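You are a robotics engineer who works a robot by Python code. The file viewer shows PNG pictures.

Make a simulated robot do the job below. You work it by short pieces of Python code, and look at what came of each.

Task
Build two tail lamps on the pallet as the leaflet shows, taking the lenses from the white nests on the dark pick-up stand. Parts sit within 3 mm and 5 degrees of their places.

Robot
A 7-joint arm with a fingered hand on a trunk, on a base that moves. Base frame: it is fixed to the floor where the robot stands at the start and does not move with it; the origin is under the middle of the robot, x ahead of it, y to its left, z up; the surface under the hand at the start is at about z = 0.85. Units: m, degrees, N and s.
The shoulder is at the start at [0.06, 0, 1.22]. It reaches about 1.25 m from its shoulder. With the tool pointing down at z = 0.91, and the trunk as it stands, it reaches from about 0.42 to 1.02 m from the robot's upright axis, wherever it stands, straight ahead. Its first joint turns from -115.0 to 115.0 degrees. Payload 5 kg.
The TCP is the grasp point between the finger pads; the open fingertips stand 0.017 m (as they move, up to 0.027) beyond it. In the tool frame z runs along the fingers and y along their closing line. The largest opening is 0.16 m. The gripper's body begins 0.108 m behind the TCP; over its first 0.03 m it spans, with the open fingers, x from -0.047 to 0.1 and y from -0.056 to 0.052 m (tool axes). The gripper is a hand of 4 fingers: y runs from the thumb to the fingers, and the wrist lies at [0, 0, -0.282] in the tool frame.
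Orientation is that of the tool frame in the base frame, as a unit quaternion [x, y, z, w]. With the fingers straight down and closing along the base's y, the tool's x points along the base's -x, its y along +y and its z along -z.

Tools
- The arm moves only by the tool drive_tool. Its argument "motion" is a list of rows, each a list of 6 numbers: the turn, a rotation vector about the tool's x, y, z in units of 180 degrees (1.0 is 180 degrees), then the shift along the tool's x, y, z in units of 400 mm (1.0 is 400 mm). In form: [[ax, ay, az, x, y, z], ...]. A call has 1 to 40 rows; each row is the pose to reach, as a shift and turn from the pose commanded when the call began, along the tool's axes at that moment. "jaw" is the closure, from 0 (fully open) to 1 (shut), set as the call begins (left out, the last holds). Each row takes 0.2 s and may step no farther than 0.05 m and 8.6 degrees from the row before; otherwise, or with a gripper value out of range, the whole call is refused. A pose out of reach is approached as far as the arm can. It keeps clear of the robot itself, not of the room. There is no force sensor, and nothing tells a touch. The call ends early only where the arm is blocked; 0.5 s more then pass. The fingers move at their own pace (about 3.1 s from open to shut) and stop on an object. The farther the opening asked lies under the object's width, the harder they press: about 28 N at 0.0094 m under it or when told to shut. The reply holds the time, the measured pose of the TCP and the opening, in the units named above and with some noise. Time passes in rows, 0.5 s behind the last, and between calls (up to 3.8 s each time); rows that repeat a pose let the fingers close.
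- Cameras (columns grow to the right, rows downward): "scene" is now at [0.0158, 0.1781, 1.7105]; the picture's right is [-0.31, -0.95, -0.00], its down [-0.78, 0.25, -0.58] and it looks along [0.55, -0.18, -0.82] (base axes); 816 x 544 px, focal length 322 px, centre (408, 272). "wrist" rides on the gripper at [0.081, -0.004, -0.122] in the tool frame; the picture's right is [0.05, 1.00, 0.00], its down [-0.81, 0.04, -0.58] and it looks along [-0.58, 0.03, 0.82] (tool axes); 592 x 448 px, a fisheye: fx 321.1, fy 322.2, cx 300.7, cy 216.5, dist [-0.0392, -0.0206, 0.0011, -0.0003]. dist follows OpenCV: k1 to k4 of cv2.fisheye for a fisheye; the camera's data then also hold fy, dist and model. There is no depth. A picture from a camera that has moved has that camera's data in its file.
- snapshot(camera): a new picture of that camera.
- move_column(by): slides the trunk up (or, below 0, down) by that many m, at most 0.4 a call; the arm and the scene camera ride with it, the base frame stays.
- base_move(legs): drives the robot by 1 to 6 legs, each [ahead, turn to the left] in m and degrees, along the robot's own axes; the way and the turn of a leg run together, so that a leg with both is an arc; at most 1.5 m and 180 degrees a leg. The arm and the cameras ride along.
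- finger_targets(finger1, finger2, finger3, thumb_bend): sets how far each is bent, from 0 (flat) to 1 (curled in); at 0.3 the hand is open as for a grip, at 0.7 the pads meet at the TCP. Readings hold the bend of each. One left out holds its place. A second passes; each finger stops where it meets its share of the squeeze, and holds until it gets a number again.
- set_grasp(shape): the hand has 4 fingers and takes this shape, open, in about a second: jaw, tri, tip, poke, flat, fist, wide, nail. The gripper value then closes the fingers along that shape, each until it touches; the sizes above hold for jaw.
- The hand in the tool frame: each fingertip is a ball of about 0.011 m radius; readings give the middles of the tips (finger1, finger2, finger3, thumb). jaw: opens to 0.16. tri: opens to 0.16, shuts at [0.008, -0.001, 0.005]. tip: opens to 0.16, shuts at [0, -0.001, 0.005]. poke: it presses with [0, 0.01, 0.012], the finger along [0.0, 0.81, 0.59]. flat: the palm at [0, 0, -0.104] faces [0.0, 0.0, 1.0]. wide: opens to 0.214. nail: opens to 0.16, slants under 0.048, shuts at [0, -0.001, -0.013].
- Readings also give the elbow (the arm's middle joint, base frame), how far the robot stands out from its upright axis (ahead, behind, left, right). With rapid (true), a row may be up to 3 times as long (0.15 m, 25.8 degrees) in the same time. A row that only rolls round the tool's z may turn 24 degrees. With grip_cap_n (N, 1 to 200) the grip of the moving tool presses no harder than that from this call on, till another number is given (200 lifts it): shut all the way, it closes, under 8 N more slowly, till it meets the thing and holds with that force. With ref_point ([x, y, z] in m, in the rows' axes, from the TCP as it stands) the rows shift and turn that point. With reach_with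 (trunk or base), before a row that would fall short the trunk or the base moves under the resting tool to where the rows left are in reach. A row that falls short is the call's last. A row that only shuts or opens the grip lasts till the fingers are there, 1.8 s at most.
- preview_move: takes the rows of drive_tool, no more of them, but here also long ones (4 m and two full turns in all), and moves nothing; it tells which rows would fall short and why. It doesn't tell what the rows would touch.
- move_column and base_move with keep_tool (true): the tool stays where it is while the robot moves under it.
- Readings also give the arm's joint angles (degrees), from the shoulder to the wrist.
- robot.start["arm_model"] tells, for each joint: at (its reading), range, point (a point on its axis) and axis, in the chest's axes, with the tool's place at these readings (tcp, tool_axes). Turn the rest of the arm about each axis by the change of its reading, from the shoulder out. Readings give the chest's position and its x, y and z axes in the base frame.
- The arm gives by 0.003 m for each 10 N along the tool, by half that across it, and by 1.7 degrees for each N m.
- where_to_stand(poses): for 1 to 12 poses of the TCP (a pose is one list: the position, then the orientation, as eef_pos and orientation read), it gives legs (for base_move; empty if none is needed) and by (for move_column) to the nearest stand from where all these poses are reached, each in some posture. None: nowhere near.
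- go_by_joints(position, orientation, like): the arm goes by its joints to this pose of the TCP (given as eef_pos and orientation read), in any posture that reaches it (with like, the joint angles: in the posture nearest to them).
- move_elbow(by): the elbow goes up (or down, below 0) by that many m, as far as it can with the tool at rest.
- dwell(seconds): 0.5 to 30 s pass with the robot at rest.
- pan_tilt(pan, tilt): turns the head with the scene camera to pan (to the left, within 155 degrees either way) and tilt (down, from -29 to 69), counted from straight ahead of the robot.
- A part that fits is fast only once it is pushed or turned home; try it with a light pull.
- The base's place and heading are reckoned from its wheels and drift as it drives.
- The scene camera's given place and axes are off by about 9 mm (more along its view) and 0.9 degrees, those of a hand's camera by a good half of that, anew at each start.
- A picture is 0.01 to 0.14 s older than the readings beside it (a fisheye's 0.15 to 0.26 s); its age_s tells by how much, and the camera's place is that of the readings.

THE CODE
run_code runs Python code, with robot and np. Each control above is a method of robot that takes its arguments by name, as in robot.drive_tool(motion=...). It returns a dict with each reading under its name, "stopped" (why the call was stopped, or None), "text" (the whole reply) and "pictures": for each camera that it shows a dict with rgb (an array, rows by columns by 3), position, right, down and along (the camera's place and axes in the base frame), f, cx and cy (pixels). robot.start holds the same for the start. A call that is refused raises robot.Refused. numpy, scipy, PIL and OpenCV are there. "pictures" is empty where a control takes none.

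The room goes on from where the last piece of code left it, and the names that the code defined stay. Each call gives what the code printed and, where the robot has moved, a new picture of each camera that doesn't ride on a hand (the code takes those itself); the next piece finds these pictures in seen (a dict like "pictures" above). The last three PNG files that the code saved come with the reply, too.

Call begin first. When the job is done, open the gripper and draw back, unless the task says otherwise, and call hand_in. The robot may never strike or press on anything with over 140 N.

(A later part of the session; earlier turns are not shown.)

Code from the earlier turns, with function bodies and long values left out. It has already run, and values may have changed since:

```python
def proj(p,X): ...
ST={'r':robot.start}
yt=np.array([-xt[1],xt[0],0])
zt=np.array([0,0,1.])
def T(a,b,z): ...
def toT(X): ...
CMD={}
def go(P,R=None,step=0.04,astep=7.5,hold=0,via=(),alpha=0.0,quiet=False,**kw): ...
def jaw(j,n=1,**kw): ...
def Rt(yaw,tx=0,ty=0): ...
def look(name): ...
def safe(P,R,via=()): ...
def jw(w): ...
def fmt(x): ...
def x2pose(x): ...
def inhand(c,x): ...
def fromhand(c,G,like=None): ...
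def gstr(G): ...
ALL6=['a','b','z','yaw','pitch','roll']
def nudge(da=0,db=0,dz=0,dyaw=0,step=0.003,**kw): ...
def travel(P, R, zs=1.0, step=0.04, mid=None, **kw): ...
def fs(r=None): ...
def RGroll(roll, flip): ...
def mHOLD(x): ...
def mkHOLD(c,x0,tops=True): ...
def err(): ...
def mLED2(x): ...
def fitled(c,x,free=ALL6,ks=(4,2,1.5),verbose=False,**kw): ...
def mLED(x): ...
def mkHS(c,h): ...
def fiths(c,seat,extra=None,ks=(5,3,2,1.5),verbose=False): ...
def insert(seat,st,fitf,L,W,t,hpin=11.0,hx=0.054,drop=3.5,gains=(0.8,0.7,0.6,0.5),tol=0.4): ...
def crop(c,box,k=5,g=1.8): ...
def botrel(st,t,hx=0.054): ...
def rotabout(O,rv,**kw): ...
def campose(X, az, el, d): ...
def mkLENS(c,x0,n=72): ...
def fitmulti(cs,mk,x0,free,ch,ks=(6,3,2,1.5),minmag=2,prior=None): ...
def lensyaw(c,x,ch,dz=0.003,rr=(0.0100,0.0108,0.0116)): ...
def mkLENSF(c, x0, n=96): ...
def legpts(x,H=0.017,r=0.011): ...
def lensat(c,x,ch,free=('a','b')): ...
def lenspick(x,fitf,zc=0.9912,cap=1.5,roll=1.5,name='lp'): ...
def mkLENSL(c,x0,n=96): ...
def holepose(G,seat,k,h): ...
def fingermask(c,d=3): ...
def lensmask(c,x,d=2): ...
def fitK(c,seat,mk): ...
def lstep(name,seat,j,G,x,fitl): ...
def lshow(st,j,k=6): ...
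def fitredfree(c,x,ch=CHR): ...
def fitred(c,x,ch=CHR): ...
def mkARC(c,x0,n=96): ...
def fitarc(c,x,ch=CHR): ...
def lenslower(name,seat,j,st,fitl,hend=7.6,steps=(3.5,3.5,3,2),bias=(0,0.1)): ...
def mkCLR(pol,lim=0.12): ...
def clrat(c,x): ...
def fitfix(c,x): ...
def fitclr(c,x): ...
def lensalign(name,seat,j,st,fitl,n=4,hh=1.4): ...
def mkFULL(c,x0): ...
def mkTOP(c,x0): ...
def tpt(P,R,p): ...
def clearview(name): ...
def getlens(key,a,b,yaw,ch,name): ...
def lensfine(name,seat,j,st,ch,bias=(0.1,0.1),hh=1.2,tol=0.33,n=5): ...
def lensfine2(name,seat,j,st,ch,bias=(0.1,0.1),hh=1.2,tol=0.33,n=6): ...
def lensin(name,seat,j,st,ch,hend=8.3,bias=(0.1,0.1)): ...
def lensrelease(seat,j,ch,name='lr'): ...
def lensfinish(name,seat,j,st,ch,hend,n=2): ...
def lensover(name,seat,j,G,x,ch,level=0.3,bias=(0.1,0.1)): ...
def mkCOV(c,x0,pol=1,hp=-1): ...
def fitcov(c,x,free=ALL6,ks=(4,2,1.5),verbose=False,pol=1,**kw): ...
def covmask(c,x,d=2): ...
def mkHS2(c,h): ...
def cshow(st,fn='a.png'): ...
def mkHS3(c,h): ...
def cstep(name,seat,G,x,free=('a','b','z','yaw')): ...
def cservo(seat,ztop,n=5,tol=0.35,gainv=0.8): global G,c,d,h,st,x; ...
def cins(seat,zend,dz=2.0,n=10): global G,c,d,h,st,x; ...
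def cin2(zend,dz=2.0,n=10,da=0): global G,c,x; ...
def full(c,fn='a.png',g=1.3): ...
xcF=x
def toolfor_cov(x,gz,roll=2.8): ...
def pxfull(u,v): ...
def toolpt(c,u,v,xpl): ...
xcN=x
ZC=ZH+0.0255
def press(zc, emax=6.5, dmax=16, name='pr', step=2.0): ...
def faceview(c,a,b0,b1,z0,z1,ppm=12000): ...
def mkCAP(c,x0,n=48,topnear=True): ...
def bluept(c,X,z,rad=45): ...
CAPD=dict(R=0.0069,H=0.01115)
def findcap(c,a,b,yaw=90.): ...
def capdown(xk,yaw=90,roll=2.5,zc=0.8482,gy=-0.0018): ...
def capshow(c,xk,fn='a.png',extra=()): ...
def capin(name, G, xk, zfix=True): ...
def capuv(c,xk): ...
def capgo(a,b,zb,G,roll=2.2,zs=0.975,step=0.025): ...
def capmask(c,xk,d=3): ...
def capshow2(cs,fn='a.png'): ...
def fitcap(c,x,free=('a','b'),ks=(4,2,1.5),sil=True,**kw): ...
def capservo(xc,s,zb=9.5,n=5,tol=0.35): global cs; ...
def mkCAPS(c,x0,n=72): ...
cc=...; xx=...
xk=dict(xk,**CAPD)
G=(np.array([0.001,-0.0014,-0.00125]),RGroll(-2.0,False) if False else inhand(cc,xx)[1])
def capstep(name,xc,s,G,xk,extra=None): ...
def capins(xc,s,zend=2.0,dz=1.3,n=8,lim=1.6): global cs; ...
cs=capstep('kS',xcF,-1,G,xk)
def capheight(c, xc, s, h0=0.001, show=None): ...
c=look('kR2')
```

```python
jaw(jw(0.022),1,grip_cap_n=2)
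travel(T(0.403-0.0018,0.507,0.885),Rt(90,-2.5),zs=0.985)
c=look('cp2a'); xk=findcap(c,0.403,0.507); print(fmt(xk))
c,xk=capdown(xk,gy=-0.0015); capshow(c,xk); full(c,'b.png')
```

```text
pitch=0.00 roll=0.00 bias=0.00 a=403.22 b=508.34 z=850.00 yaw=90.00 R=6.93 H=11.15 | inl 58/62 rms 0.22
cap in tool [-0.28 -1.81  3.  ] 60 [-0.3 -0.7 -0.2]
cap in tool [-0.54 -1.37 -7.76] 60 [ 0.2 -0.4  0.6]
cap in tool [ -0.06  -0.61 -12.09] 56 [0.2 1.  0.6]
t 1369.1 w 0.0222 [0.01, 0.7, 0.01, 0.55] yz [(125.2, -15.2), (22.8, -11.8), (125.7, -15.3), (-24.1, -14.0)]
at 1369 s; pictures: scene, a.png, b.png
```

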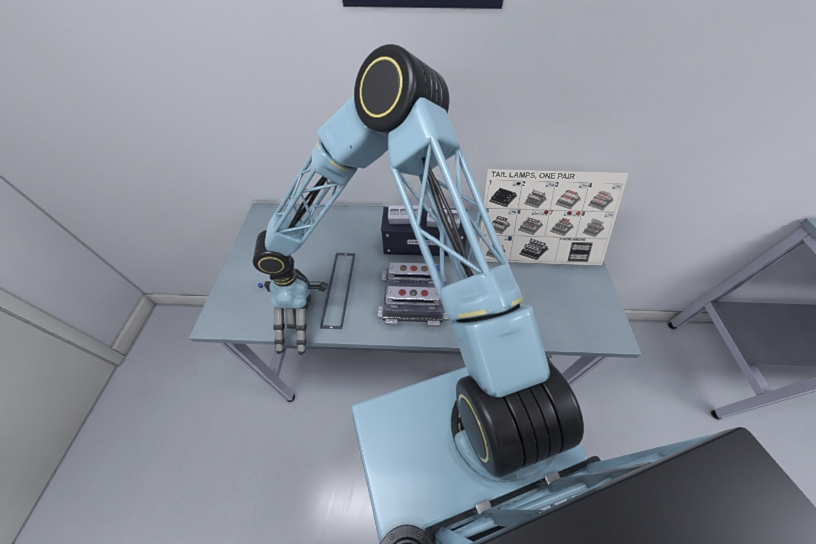

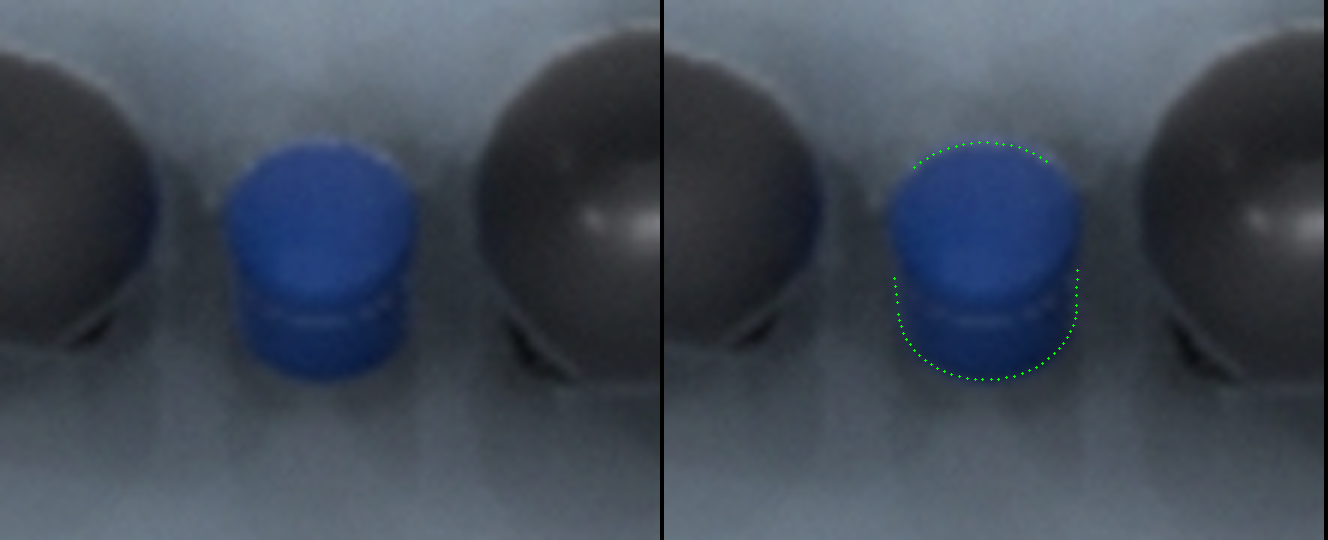

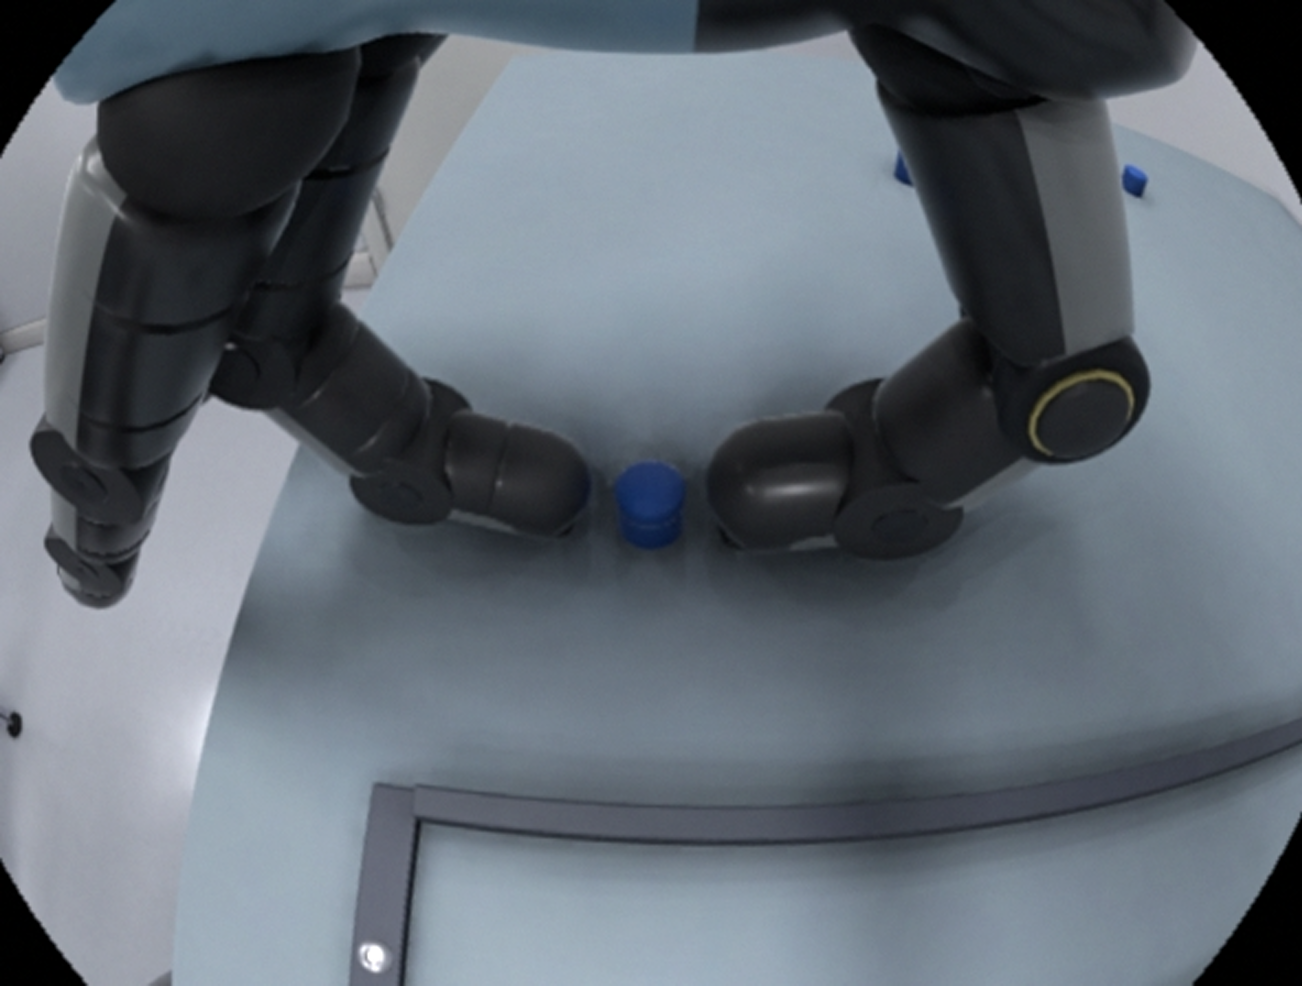

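```python
def capgrab(xk,yaw=90,cap=2):
    c=look('cpk'); xk=findcap(c,xk['a'],xk['b'],yaw); G0=inhand(c,xk); print('open',gstr(G0),capuv(c,xk),err())
    jaw(1,3,grip_cap_n=cap); fs()
    c1=look('cpg'); xk1=fitcap(c1,xk,['a','b']); xk1=fitcap(c1,xk1,['a','b','pitch','roll'],ks=(2,1.5)); G=inhand(c1,xk1); print('shut',gstr(G),capuv(c1,xk1),xk1['_n'])
    go(CMD['P']+0.006*zt,step=0.002)
    c=look('cpl'); x0=fromhand(c,G,xk1); xk=fitcap(c,x0,['a','b'],ks=(6,3,2)); xk=fitcap(c,xk,['a','b','pitch','roll'],ks=(2,1.5)); G2=inhand(c,xk)
    print('up',gstr(G2),capuv(c,xk),xk['_n']); fs(); capshow(c,xk)
    return xk,G,G2
nudge(-0.6,0,-1.2)
xk,G1,G2=capgrab(xk)
```

```text
open inhand [-0.67 -1.12 -0.32] ypr [ 0.06 -0.07 -2.13] [295.45 211.01 295.95 225.24] [0.6 0.8 1.8]
t 1371.8 w 0.0117 [0.09, 0.73, 0.1, 0.57] yz [(115.0, -6.5), (14.7, -11.6), (116.5, -8.2), (-20.2, -14.9)]
shut inhand [ 0.15 -1.89 -2.37] ypr [-0.03  2.48 -0.9 ] [293.78 211.95 293.57 227.35] 57
up inhand [ 0.35 -1.63 -2.35] ypr [ 0.1  -0.48 -0.14] [294.36 211.6  293.9  225.92] 58
t 1373.7 w 0.0109 [0.07, 0.73, 0.1, 0.57] yz [(116.8, -7.2), (14.1, -11.5), (116.5, -8.2), (-20.1, -14.1)]
at 1374 s; pictures: scene, a.png
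```

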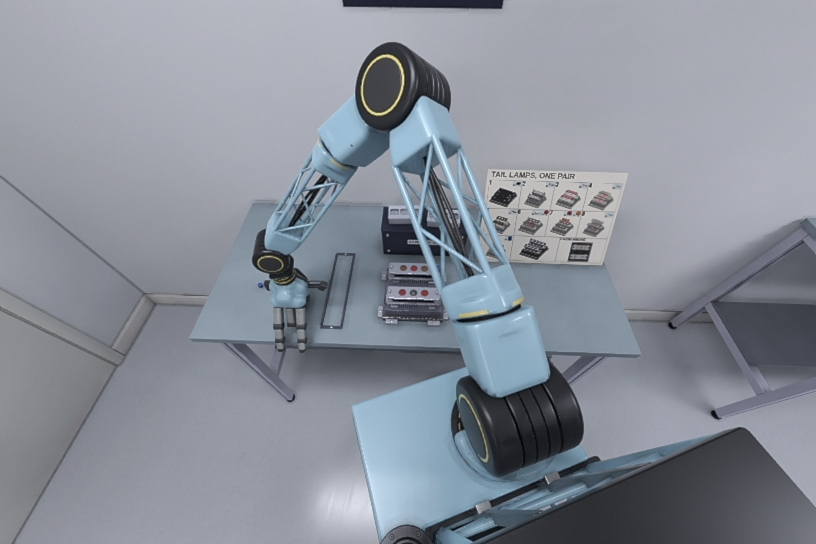

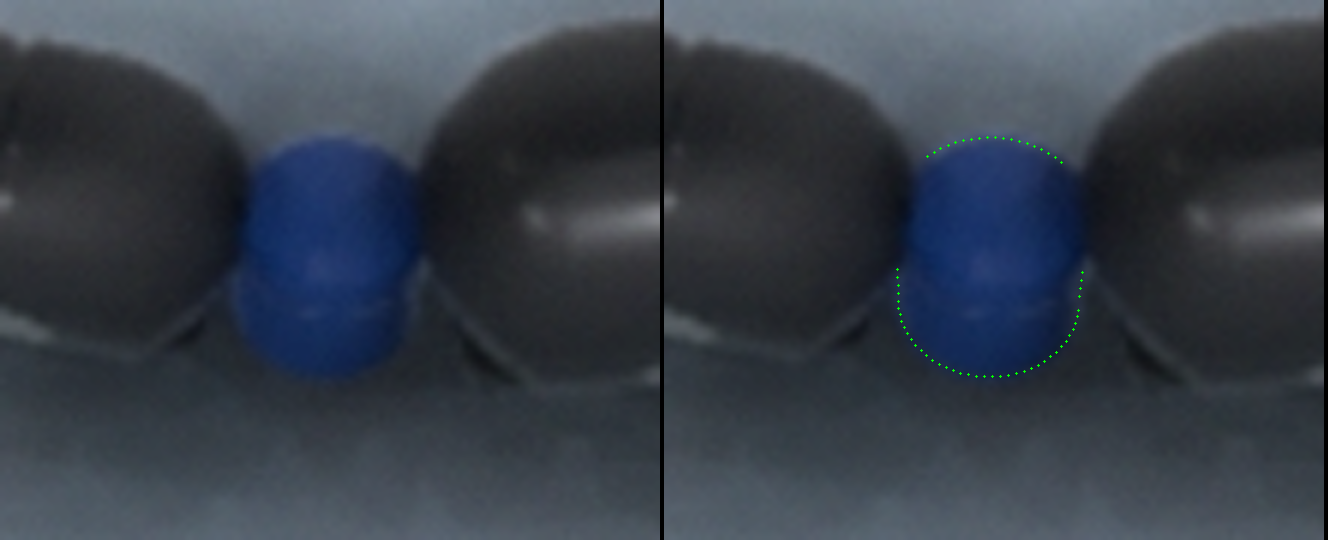

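```python
def setz(G,z):
    dz=z-G[0][2]; return (G[0]+np.array([-0.66*dz,0,dz]),G[1])
G=setz(G2,-0.0016); print(gstr(G))
CAPS=[dict(a=0.5243,b=0.1065,z=ZC,yaw=90.,pitch=0,roll=0,**CAPD)]
def placedmask(c):
    m=np.zeros(c['rgb'].shape[:2],bool)
    for k in CAPS:
        uv=proj(c,x2pose(k)[0])
        if (x2pose(k)[0]-c['position'])@c['along']>0.02 and -30<uv[0]<620 and -30<uv[1]<480: m|=capmask(c,k,3)
    return m
_capstep=capstep
def capstep(name,xc,s,G,xk): return _capstep(name,xc,s,G,xk,extra=placedmask)
capgo(0.5243,0.2425,ZC+0.022,G)
cs=capstep('k2a',xcF,1,G,xk); capshow2(cs,'b.png')
capservo(xcF,1,zb=9.0,tol=0.5,n=4); capshow2(cs)
```

```text
inhand [-0.15 -1.63 -1.6 ] ypr [ 0.1  -0.48 -0.14]
cap-stud [ 0.45 -2.99 22.14] tilt -0.1 1.9 [-0.17 -1.9  -1.61] [293.76 211.61 293.27 225.83] 49 149 w 0.0109 [-0.2 -2.6  0.1]
cap-stud [0.9  0.21 8.59] tilt -0.6 1.9 [-0.07 -1.74 -1.6 ] [294.12 211.44 293.65 225.66] 47 122 w 0.0109 [ 1.  -0.9  0.5]
cap-stud [-0.11  0.13  8.27] tilt -0.6 1.8 [-0.05 -1.78 -1.61] [294.03 211.4  293.56 225.62] 51 126 w 0.0109 [ 0.7 -1.1 -0.1]
at 1381 s; pictures: scene, b.png, a.png
```

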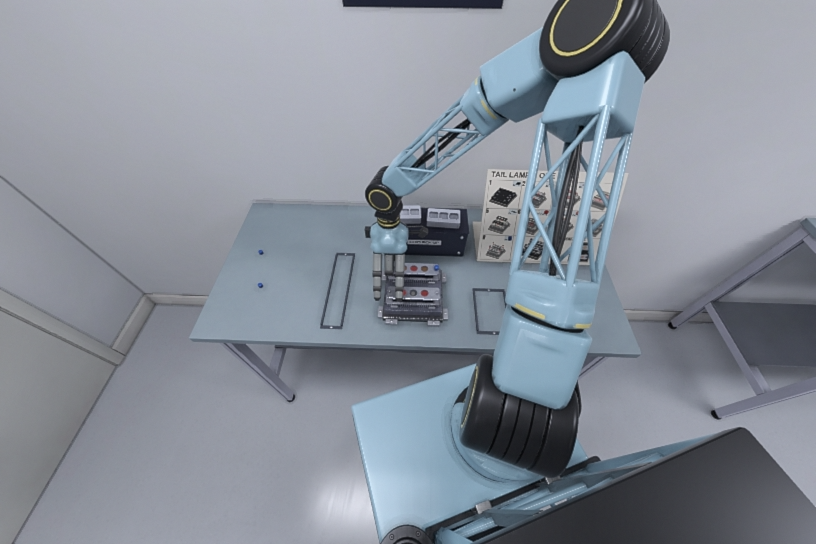

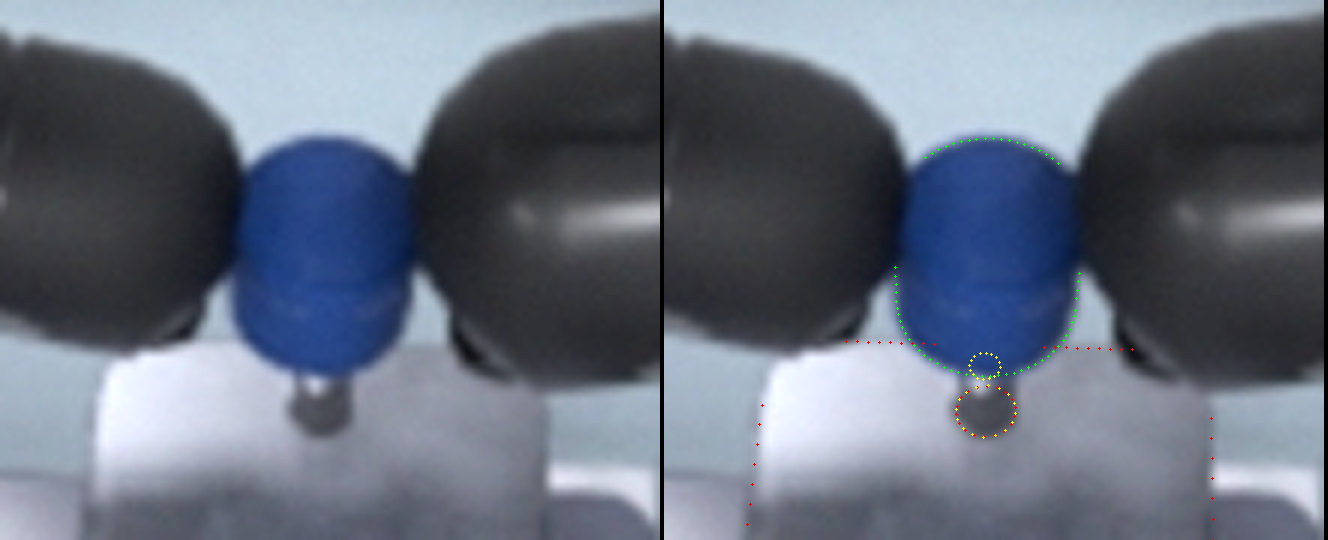

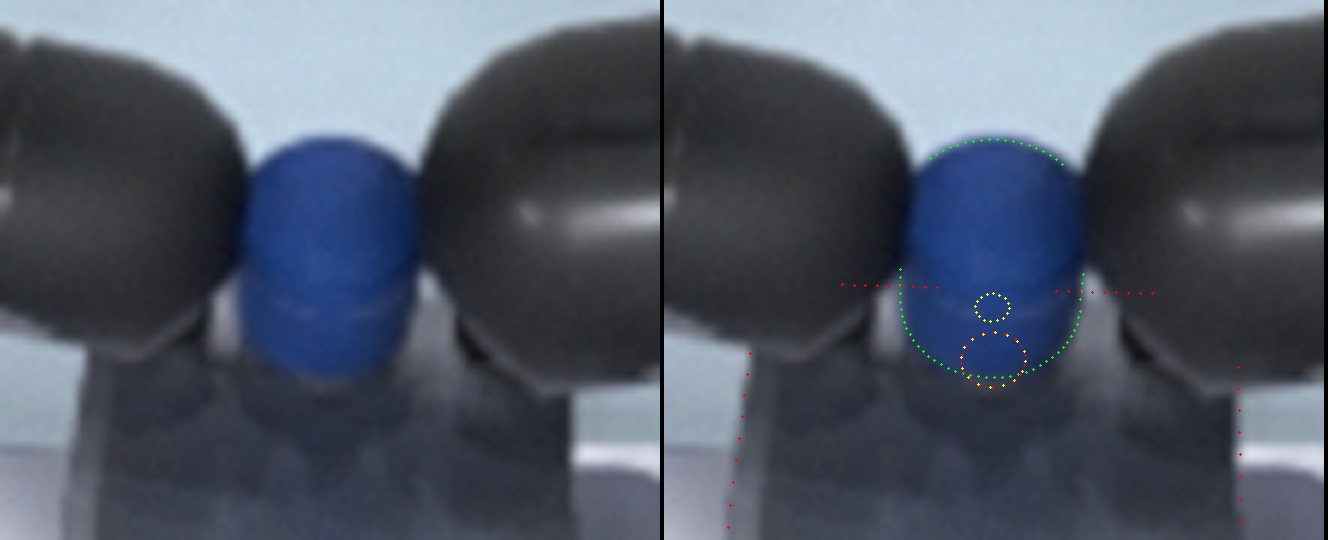

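```python
capins(xcF,1); capshow2(cs)
```

```text
cap-stud [-0.13  0.17  8.11] tilt -0.6 1.8 [-0.08 -1.74 -1.6 ] [294.12 211.44 293.66 225.66] 51 122 w 0.0109 [ 0.8 -0.9  1.2]
cap-stud [0.94 1.27 6.36] tilt -0.6 1.8 [-0.11 -1.64 -1.6 ] [294.33 211.5  293.87 225.73] 51 123 w 0.0109 [0.7 0.  1.9]
cap-stud [0.17 0.07 4.69] tilt -0.6 1.8 [-0.03 -1.68 -1.6 ] [294.24 211.36 293.78 225.58] 52 124 w 0.0109 [ 0.  -0.7  1.9]
cap-stud [0.38 0.14 3.86] tilt -0.5 1.9 [-0.05 -1.72 -1.6 ] [294.15 211.39 293.69 225.61] 52 122 w 0.0109 [ 0.7 -1.2  2.5]
cap-stud [-0.12  0.1   2.23] tilt -0.6 1.8 [-0.05 -1.66 -1.6 ] [294.28 211.4  293.83 225.62] 52 115 w 0.0109 [ 0.7 -0.7  1.3]
at 1386 s; pictures: scene, a.png
```

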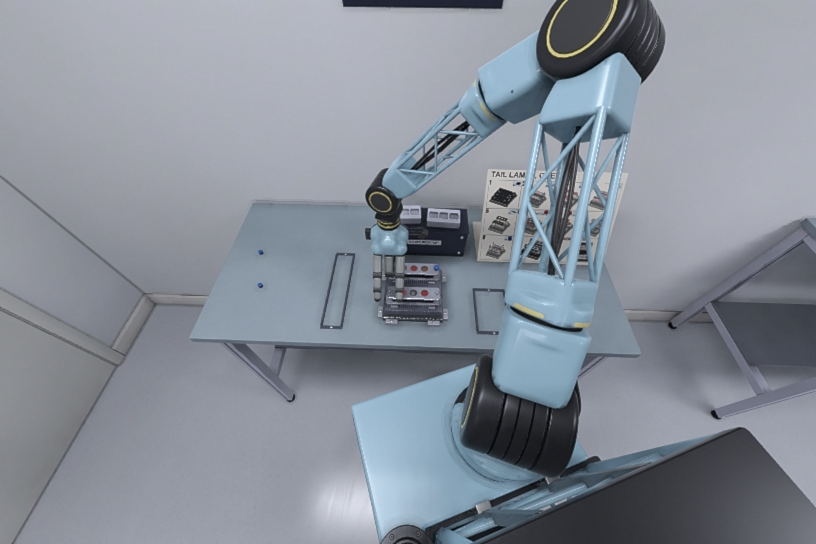

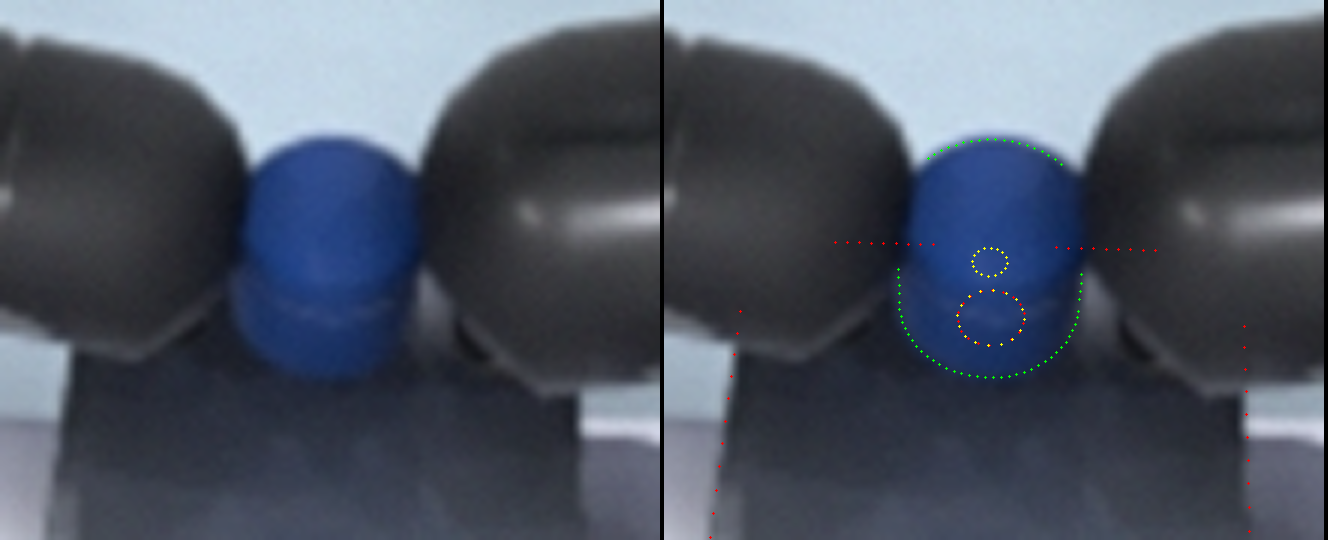

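```python
jaw(jw(0.022),3); fs()
go(CMD['P']+0.022*zt,step=0.004)
c=look('kR2'); capheight(c,xcF,1,show='a.png')
CAPS.append(dict(CAPS[0],b=0.2425))
go(CMD['P']*[1,1,0]+[0,0,0.985],step=0.02)
for (a,b) in((0.499,0.668),(0.635,0.71)):
    for yaw in(90,60,30,0,120):
        R=Rt(yaw,-2.5); print(a,b,yaw,safe(T(a,b,0.848),R,[(T(a,b,0.985),R)]))
```

```text
t 1388.4 w 0.0211 [0.01, 0.7, 0.02, 0.55] yz [(124.7, -14.3), (20.8, -11.1), (123.9, -14.8), (-24.2, -13.8)]
gap 0.49  da 0.39 52 140
0.499 0.668 90 True
0.499 0.668 60 True
0.499 0.668 30 True
0.499 0.668 0 True
0.499 0.668 120 True
0.635 0.71 90 True
0.635 0.71 60 True
0.635 0.71 30 True
0.635 0.71 0 True
0.635 0.71 120 True
at 1391 s; pictures: scene, a.png
```

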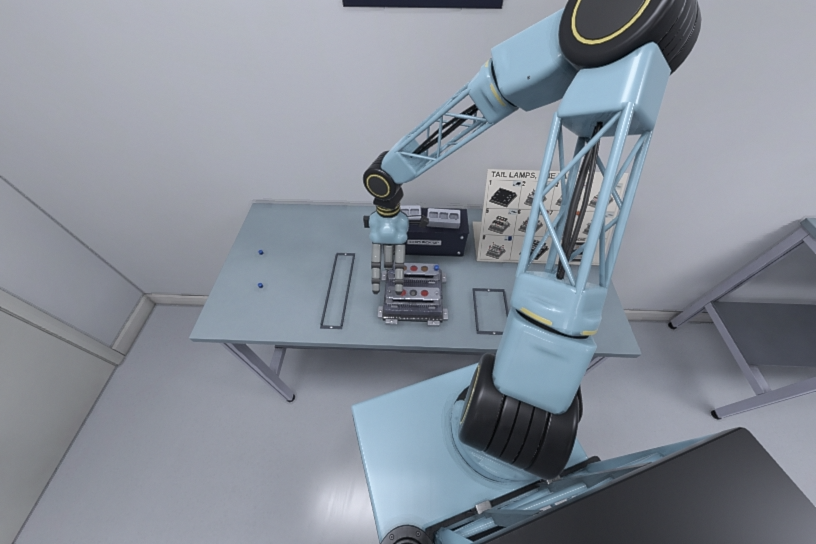

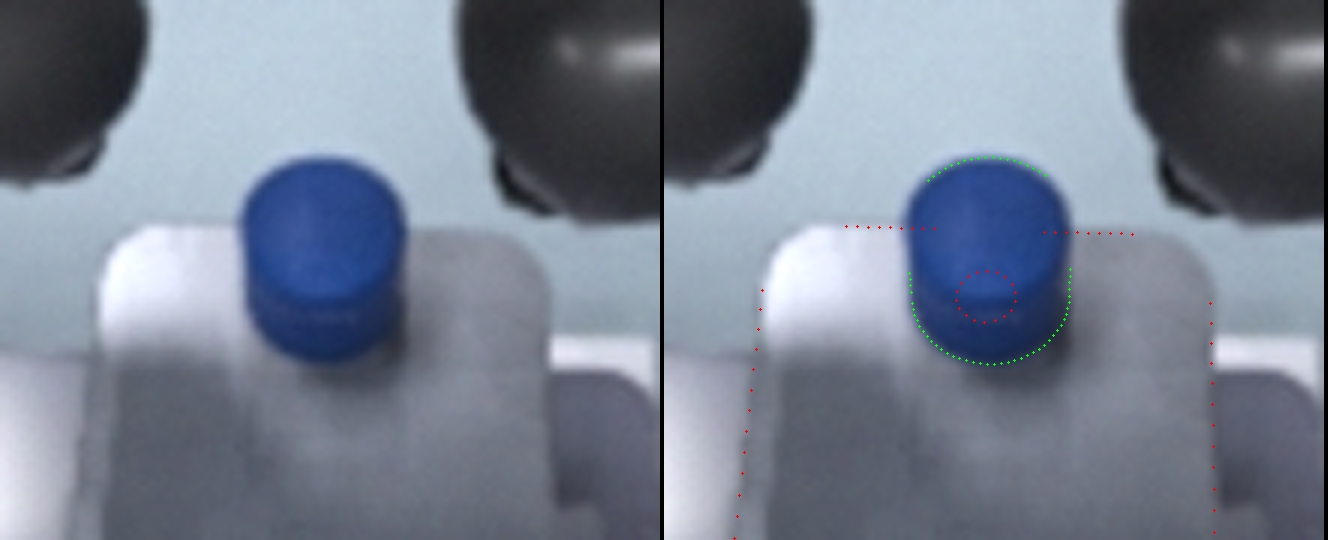

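```python
jaw(jw(0.022),1,grip_cap_n=2)
travel(T(0.499-0.0018,0.668,0.89),Rt(90,-3),zs=0.985)
c=look('cp3a'); xk=findcap(c,0.499,0.668); print(fmt(xk))
c,xk=capdown(xk,gy=-0.0015,roll=3,zc=0.8476); capshow(c,xk); full(c,'b.png')
```

```text
pitch=0.00 roll=0.00 bias=0.00 a=497.35 b=668.03 z=850.00 yaw=90.00 R=6.93 H=11.15 | inl 58/60 rms 0.21
cap in tool [-1.65 -1.45  2.68] 61 [ 1.1 -0.7 -0.4]
cap in tool [-0.17 -1.82 -8.11] 56 [ 0.   0.  -0.4]
cap in tool [  0.84  -0.27 -13.25] 56 [ 1.  -0.5  1.1]
t 1400.1 w 0.0213 [0.01, 0.7, 0.02, 0.55] yz [(124.7, -14.3), (20.8, -11.1), (123.9, -14.8), (-23.5, -15.3)]
at 1400 s; pictures: scene, a.png, b.png
```

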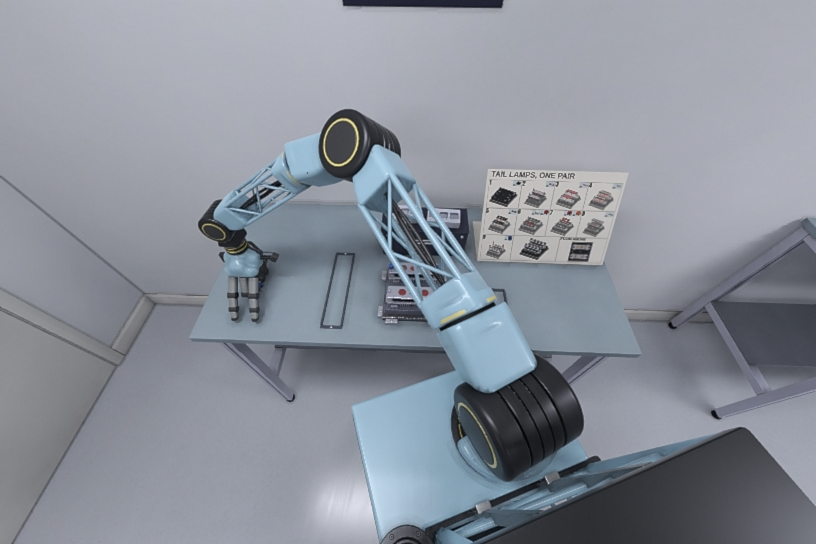

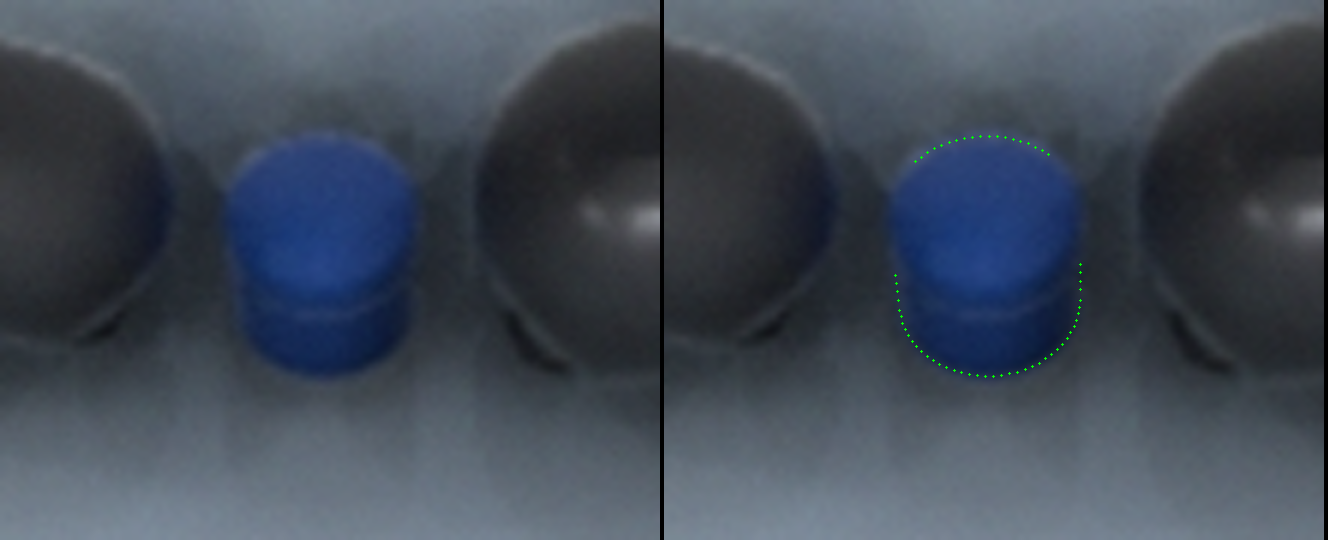

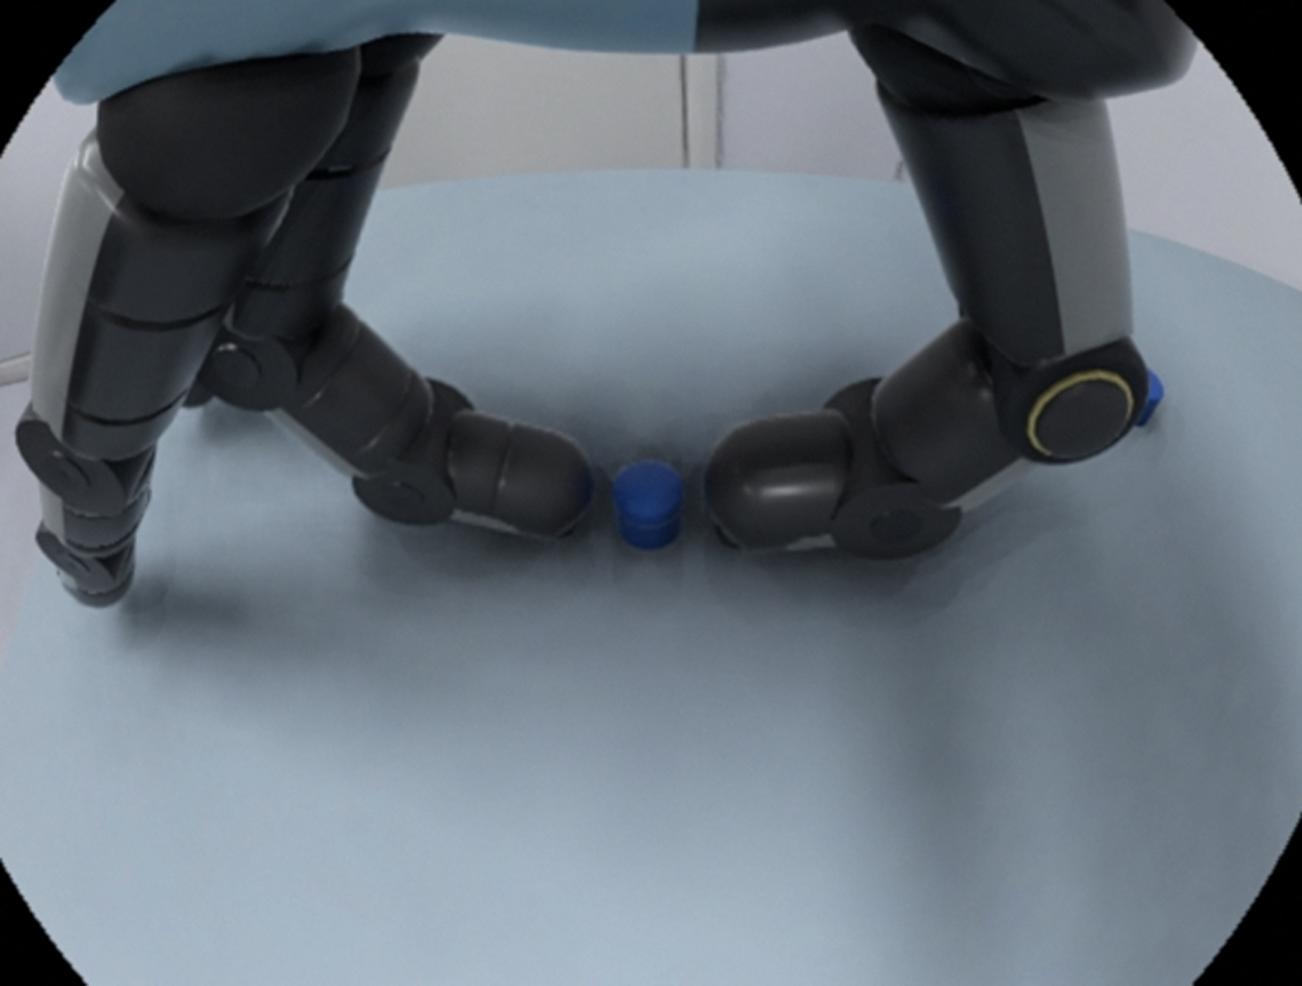

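```python
nudge(-1.0,-0.4,0)
xk,G1,G2=capgrab(xk,cap=1.8)
```

```text
open inhand [ 0.38 -2.09 -1.56] ypr [ 0.14 -0.01 -2.57] [293.42 210.53 293.98 224.92] [ 0.9 -0.4  1.8]
t 1402.5 w 0.0114 [0.08, 0.73, 0.08, 0.57] yz [(115.5, -7.4), (14.8, -12.0), (116.8, -9.4), (-20.2, -14.4)]
shut inhand [-0.42 -1.89 -1.53] ypr [-0.1   3.97 -2.38] [293.76 211.94 294.18 227.77] 58
up inhand [ 0.02 -1.78 -1.52] ypr [-0.16  5.1  -1.62] [294.04 211.16 294.12 227.33] 61
t 1404.4 w 0.0109 [0.06, 0.73, 0.08, 0.57] yz [(117.7, -8.9), (14.8, -12.0), (116.8, -9.4), (-19.6, -13.8)]
at 1404 s; pictures: scene, a.png
```

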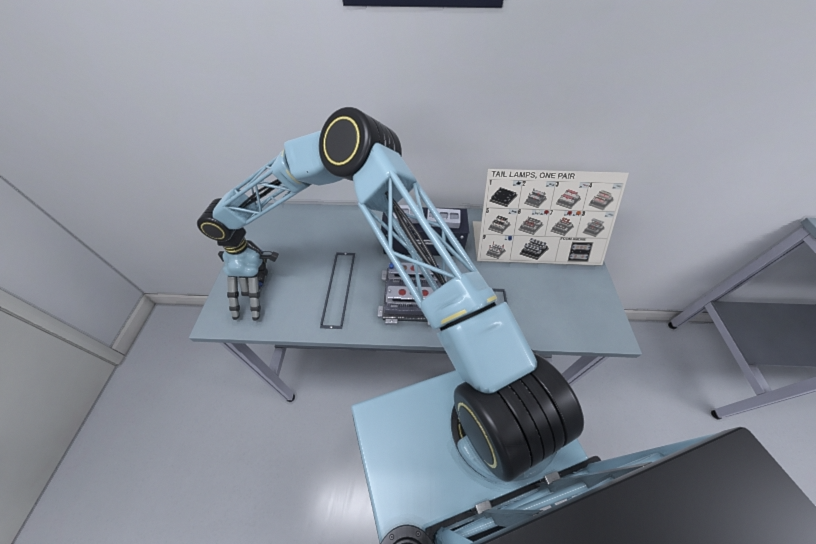

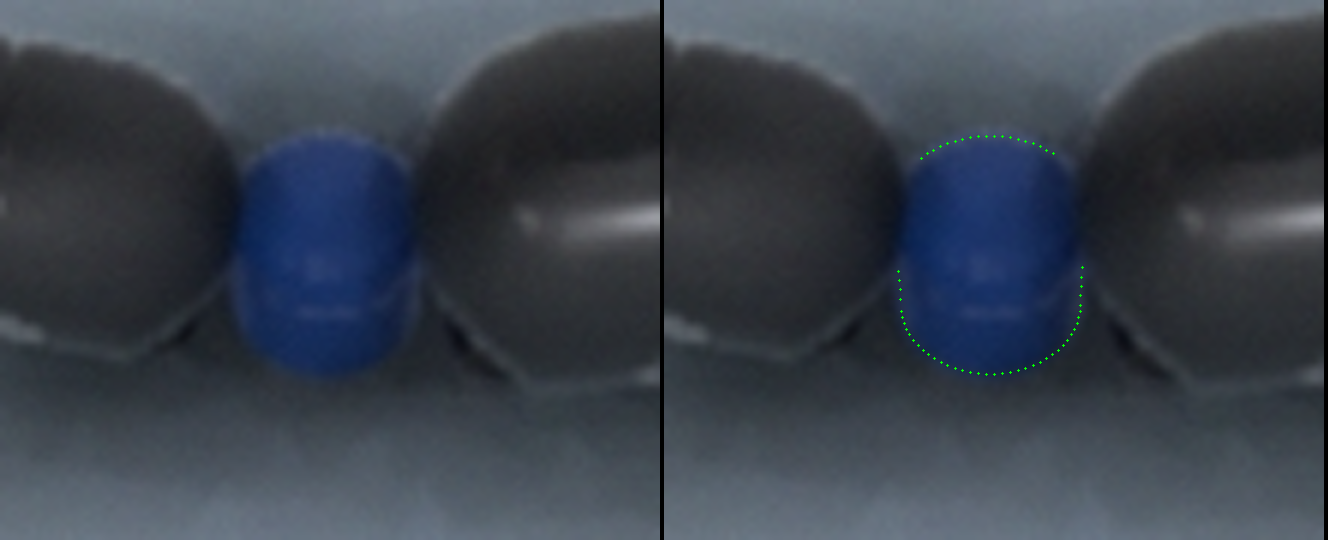

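```python
G=setz(G2,-0.0016)
capgo(0.4362,0.2425,ZC+0.022,G)
cs=capstep('k3a',xcN,1,G,xk); capshow2(cs,'b.png')
c=cs[0]; xx=fitcap(c,cs[1],['a','b','pitch','roll'],ks=(2,1.5)); print(gstr(inhand(c,xx)),xx['_n'],xx['_N']); G=(inhand(c,xx)[0],inhand(c,xx)[1])
capservo(xcN,1,zb=9.3,tol=0.5,n=4); capshow2(cs)
```

```text
cap-stud [-0.09 -1.48 22.23] tilt 5.3 0.7 [ 0.03 -2.01 -1.61] [293.54 211.23 293.58 227.41] 43 152 w 0.0108 [-0.6 -0.7  0.9]
inhand [-0.7  -1.91 -1.61] ypr [ 0.22 -4.12 -2.91] 48 59
cap-stud [0.95 0.98 7.9 ] tilt -4.0 -1.0 [-0.55 -1.83 -1.6 ] [293.88 212.28 294.7  225.22] 50 115 w 0.0108 [ 0.8 -0.2  0.8]
cap-stud [ 4.000e-02 -1.000e-02  1.049e+01] tilt -4.1 -0.9 [-0.6  -1.93 -1.61] [293.65 212.36 294.46 225.3 ] 49 118 w 0.0108 [ 1.  -1.2  1. ]
cap-stud [0.19 0.05 8.65] tilt -4.0 -0.9 [-0.58 -1.87 -1.61] [293.79 212.33 294.6  225.27] 49 117 w 0.0108 [ 0.4 -0.4  1.2]
at 1414 s; pictures: scene, b.png, a.png
```

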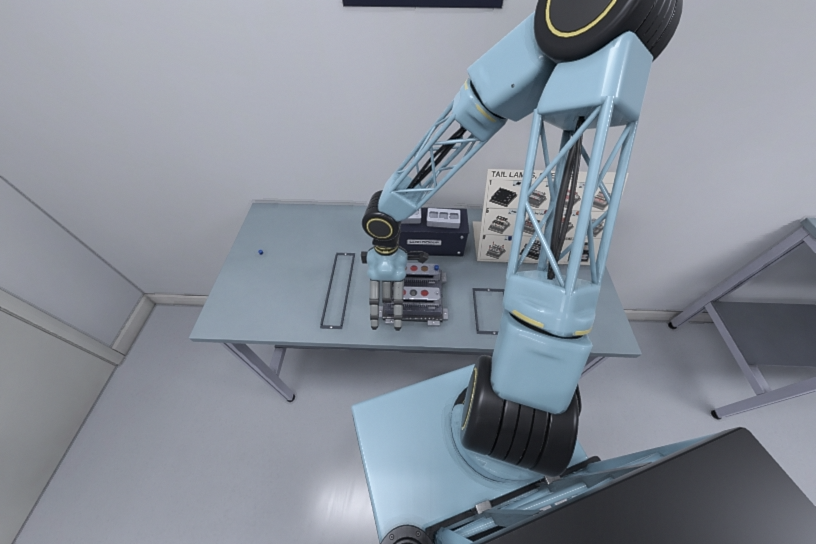

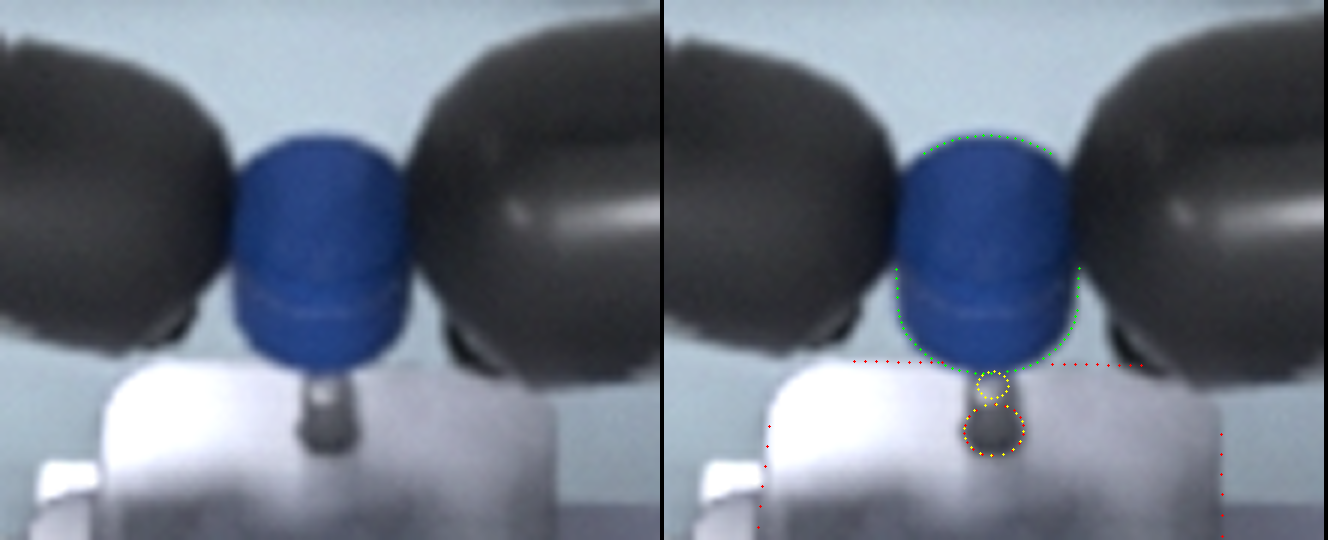

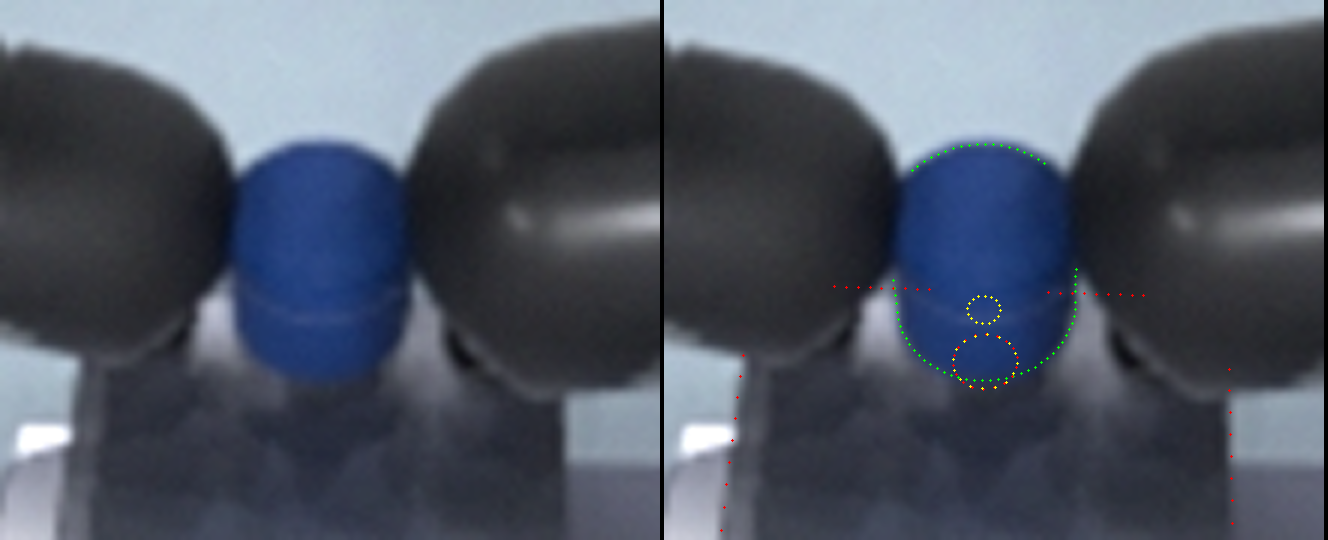

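```python
capins(xcN,1); capshow2(cs)
```

```text
cap-stud [-0.73 -0.02  7.64] tilt -3.9 -0.9 [-0.57 -1.8  -1.6 ] [293.93 212.31 294.76 225.25] 47 118 w 0.0108 [-0.3 -2.8 -0. ]
cap-stud [ 0.4  -0.04  6.06] tilt -4.1 -0.9 [-0.44 -1.75 -1.6 ] [294.06 212.09 294.9  225.02] 49 114 w 0.0108 [ 0.3 -0.3 -0. ]
cap-stud [-0.55 -0.44  3.79] tilt 1.7 1.6 [-0.08 -1.8  -1.6 ] [293.98 211.43 293.62 226.4 ] 47 114 w 0.0108 [-0.4 -0.1  0.5]
cap-stud [0.16 0.6  3.5 ] tilt -4.0 -1.0 [-0.97 -1.51 -1.59] [294.52 213.05 295.39 226.02] 47 116 w 0.0109 [ 0.6 -2.1  1.6]
cap-stud [0.1  0.75 2.01] tilt -4.1 -0.9 [-1.02 -1.45 -1.59] [294.64 213.14 295.52 226.11] 46 113 w 0.0109 [ 0.4 -0.8  1.8]
at 1419 s; pictures: scene, a.png
```

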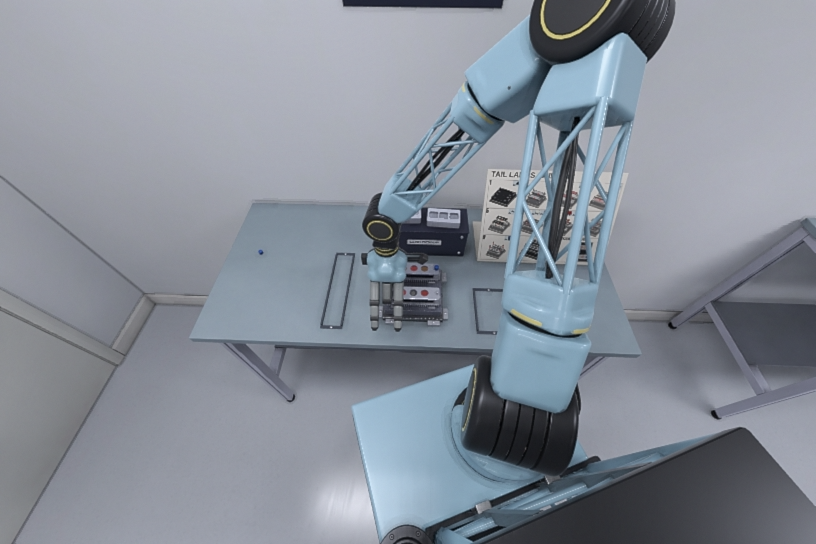

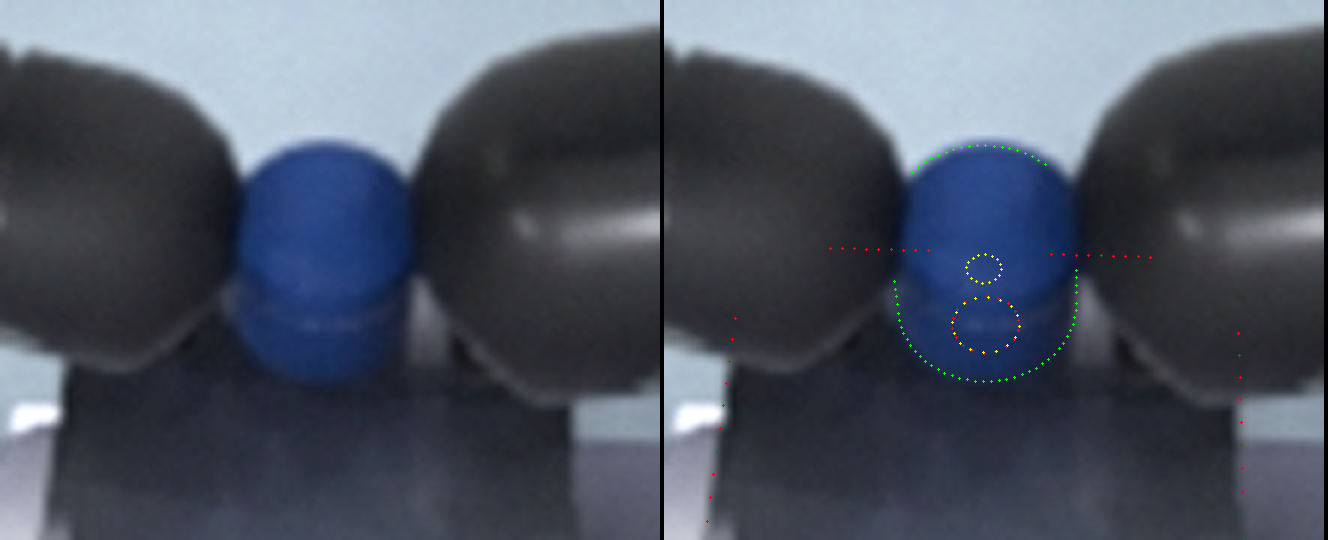

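```python
jaw(jw(0.022),3); fs()
go(CMD['P']+0.022*zt,step=0.004)
c=look('kR2'); capheight(c,xcN,1,show='c.png')
CAPS.append(dict(CAPS[0],a=0.4362,b=0.2425))
jaw(jw(0.022),1,grip_cap_n=1.8)
travel(T(0.635-0.0018,0.71,0.90),Rt(90,-3),zs=0.99,mid=[(T(0.45,0.45,0.99),Rt(90,-3))])
c=look('cp4a'); xk=findcap(c,0.635,0.71); print(fmt(xk))
c,xk=capdown(xk,gy=-0.0015,roll=3,zc=0.8476); capshow(c,xk); full(c,'b.png')
```

```text
t 1421.2 w 0.0216 [0.02, 0.7, 0.02, 0.55] yz [(124.6, -15.0), (20.9, -11.1), (124.4, -15.5), (-24.7, -14.2)]
gap 1.26  da 0.28 35 143
pitch=0.00 roll=0.00 bias=0.00 a=634.62 b=709.85 z=850.00 yaw=90.00 R=6.93 H=11.15 | inl 55/62 rms 0.21
cap in tool [-0.24 -1.47  3.09] 55 [-0.3  0.3  1.1]
cap in tool [-0.03 -0.95 -7.98] 49 [-0.2 -0.1 -0.5]
cap in tool [ -0.13  -0.43 -12.08] 61 [ 1.6 -0.1  0.7]
t 1433.1 w 0.0215 [0.02, 0.7, 0.02, 0.55] yz [(124.6, -15.0), (21.0, -10.8), (124.4, -15.5), (-22.3, -13.9)]
at 1433 s; pictures: scene, c.png, a.png, b.png
```

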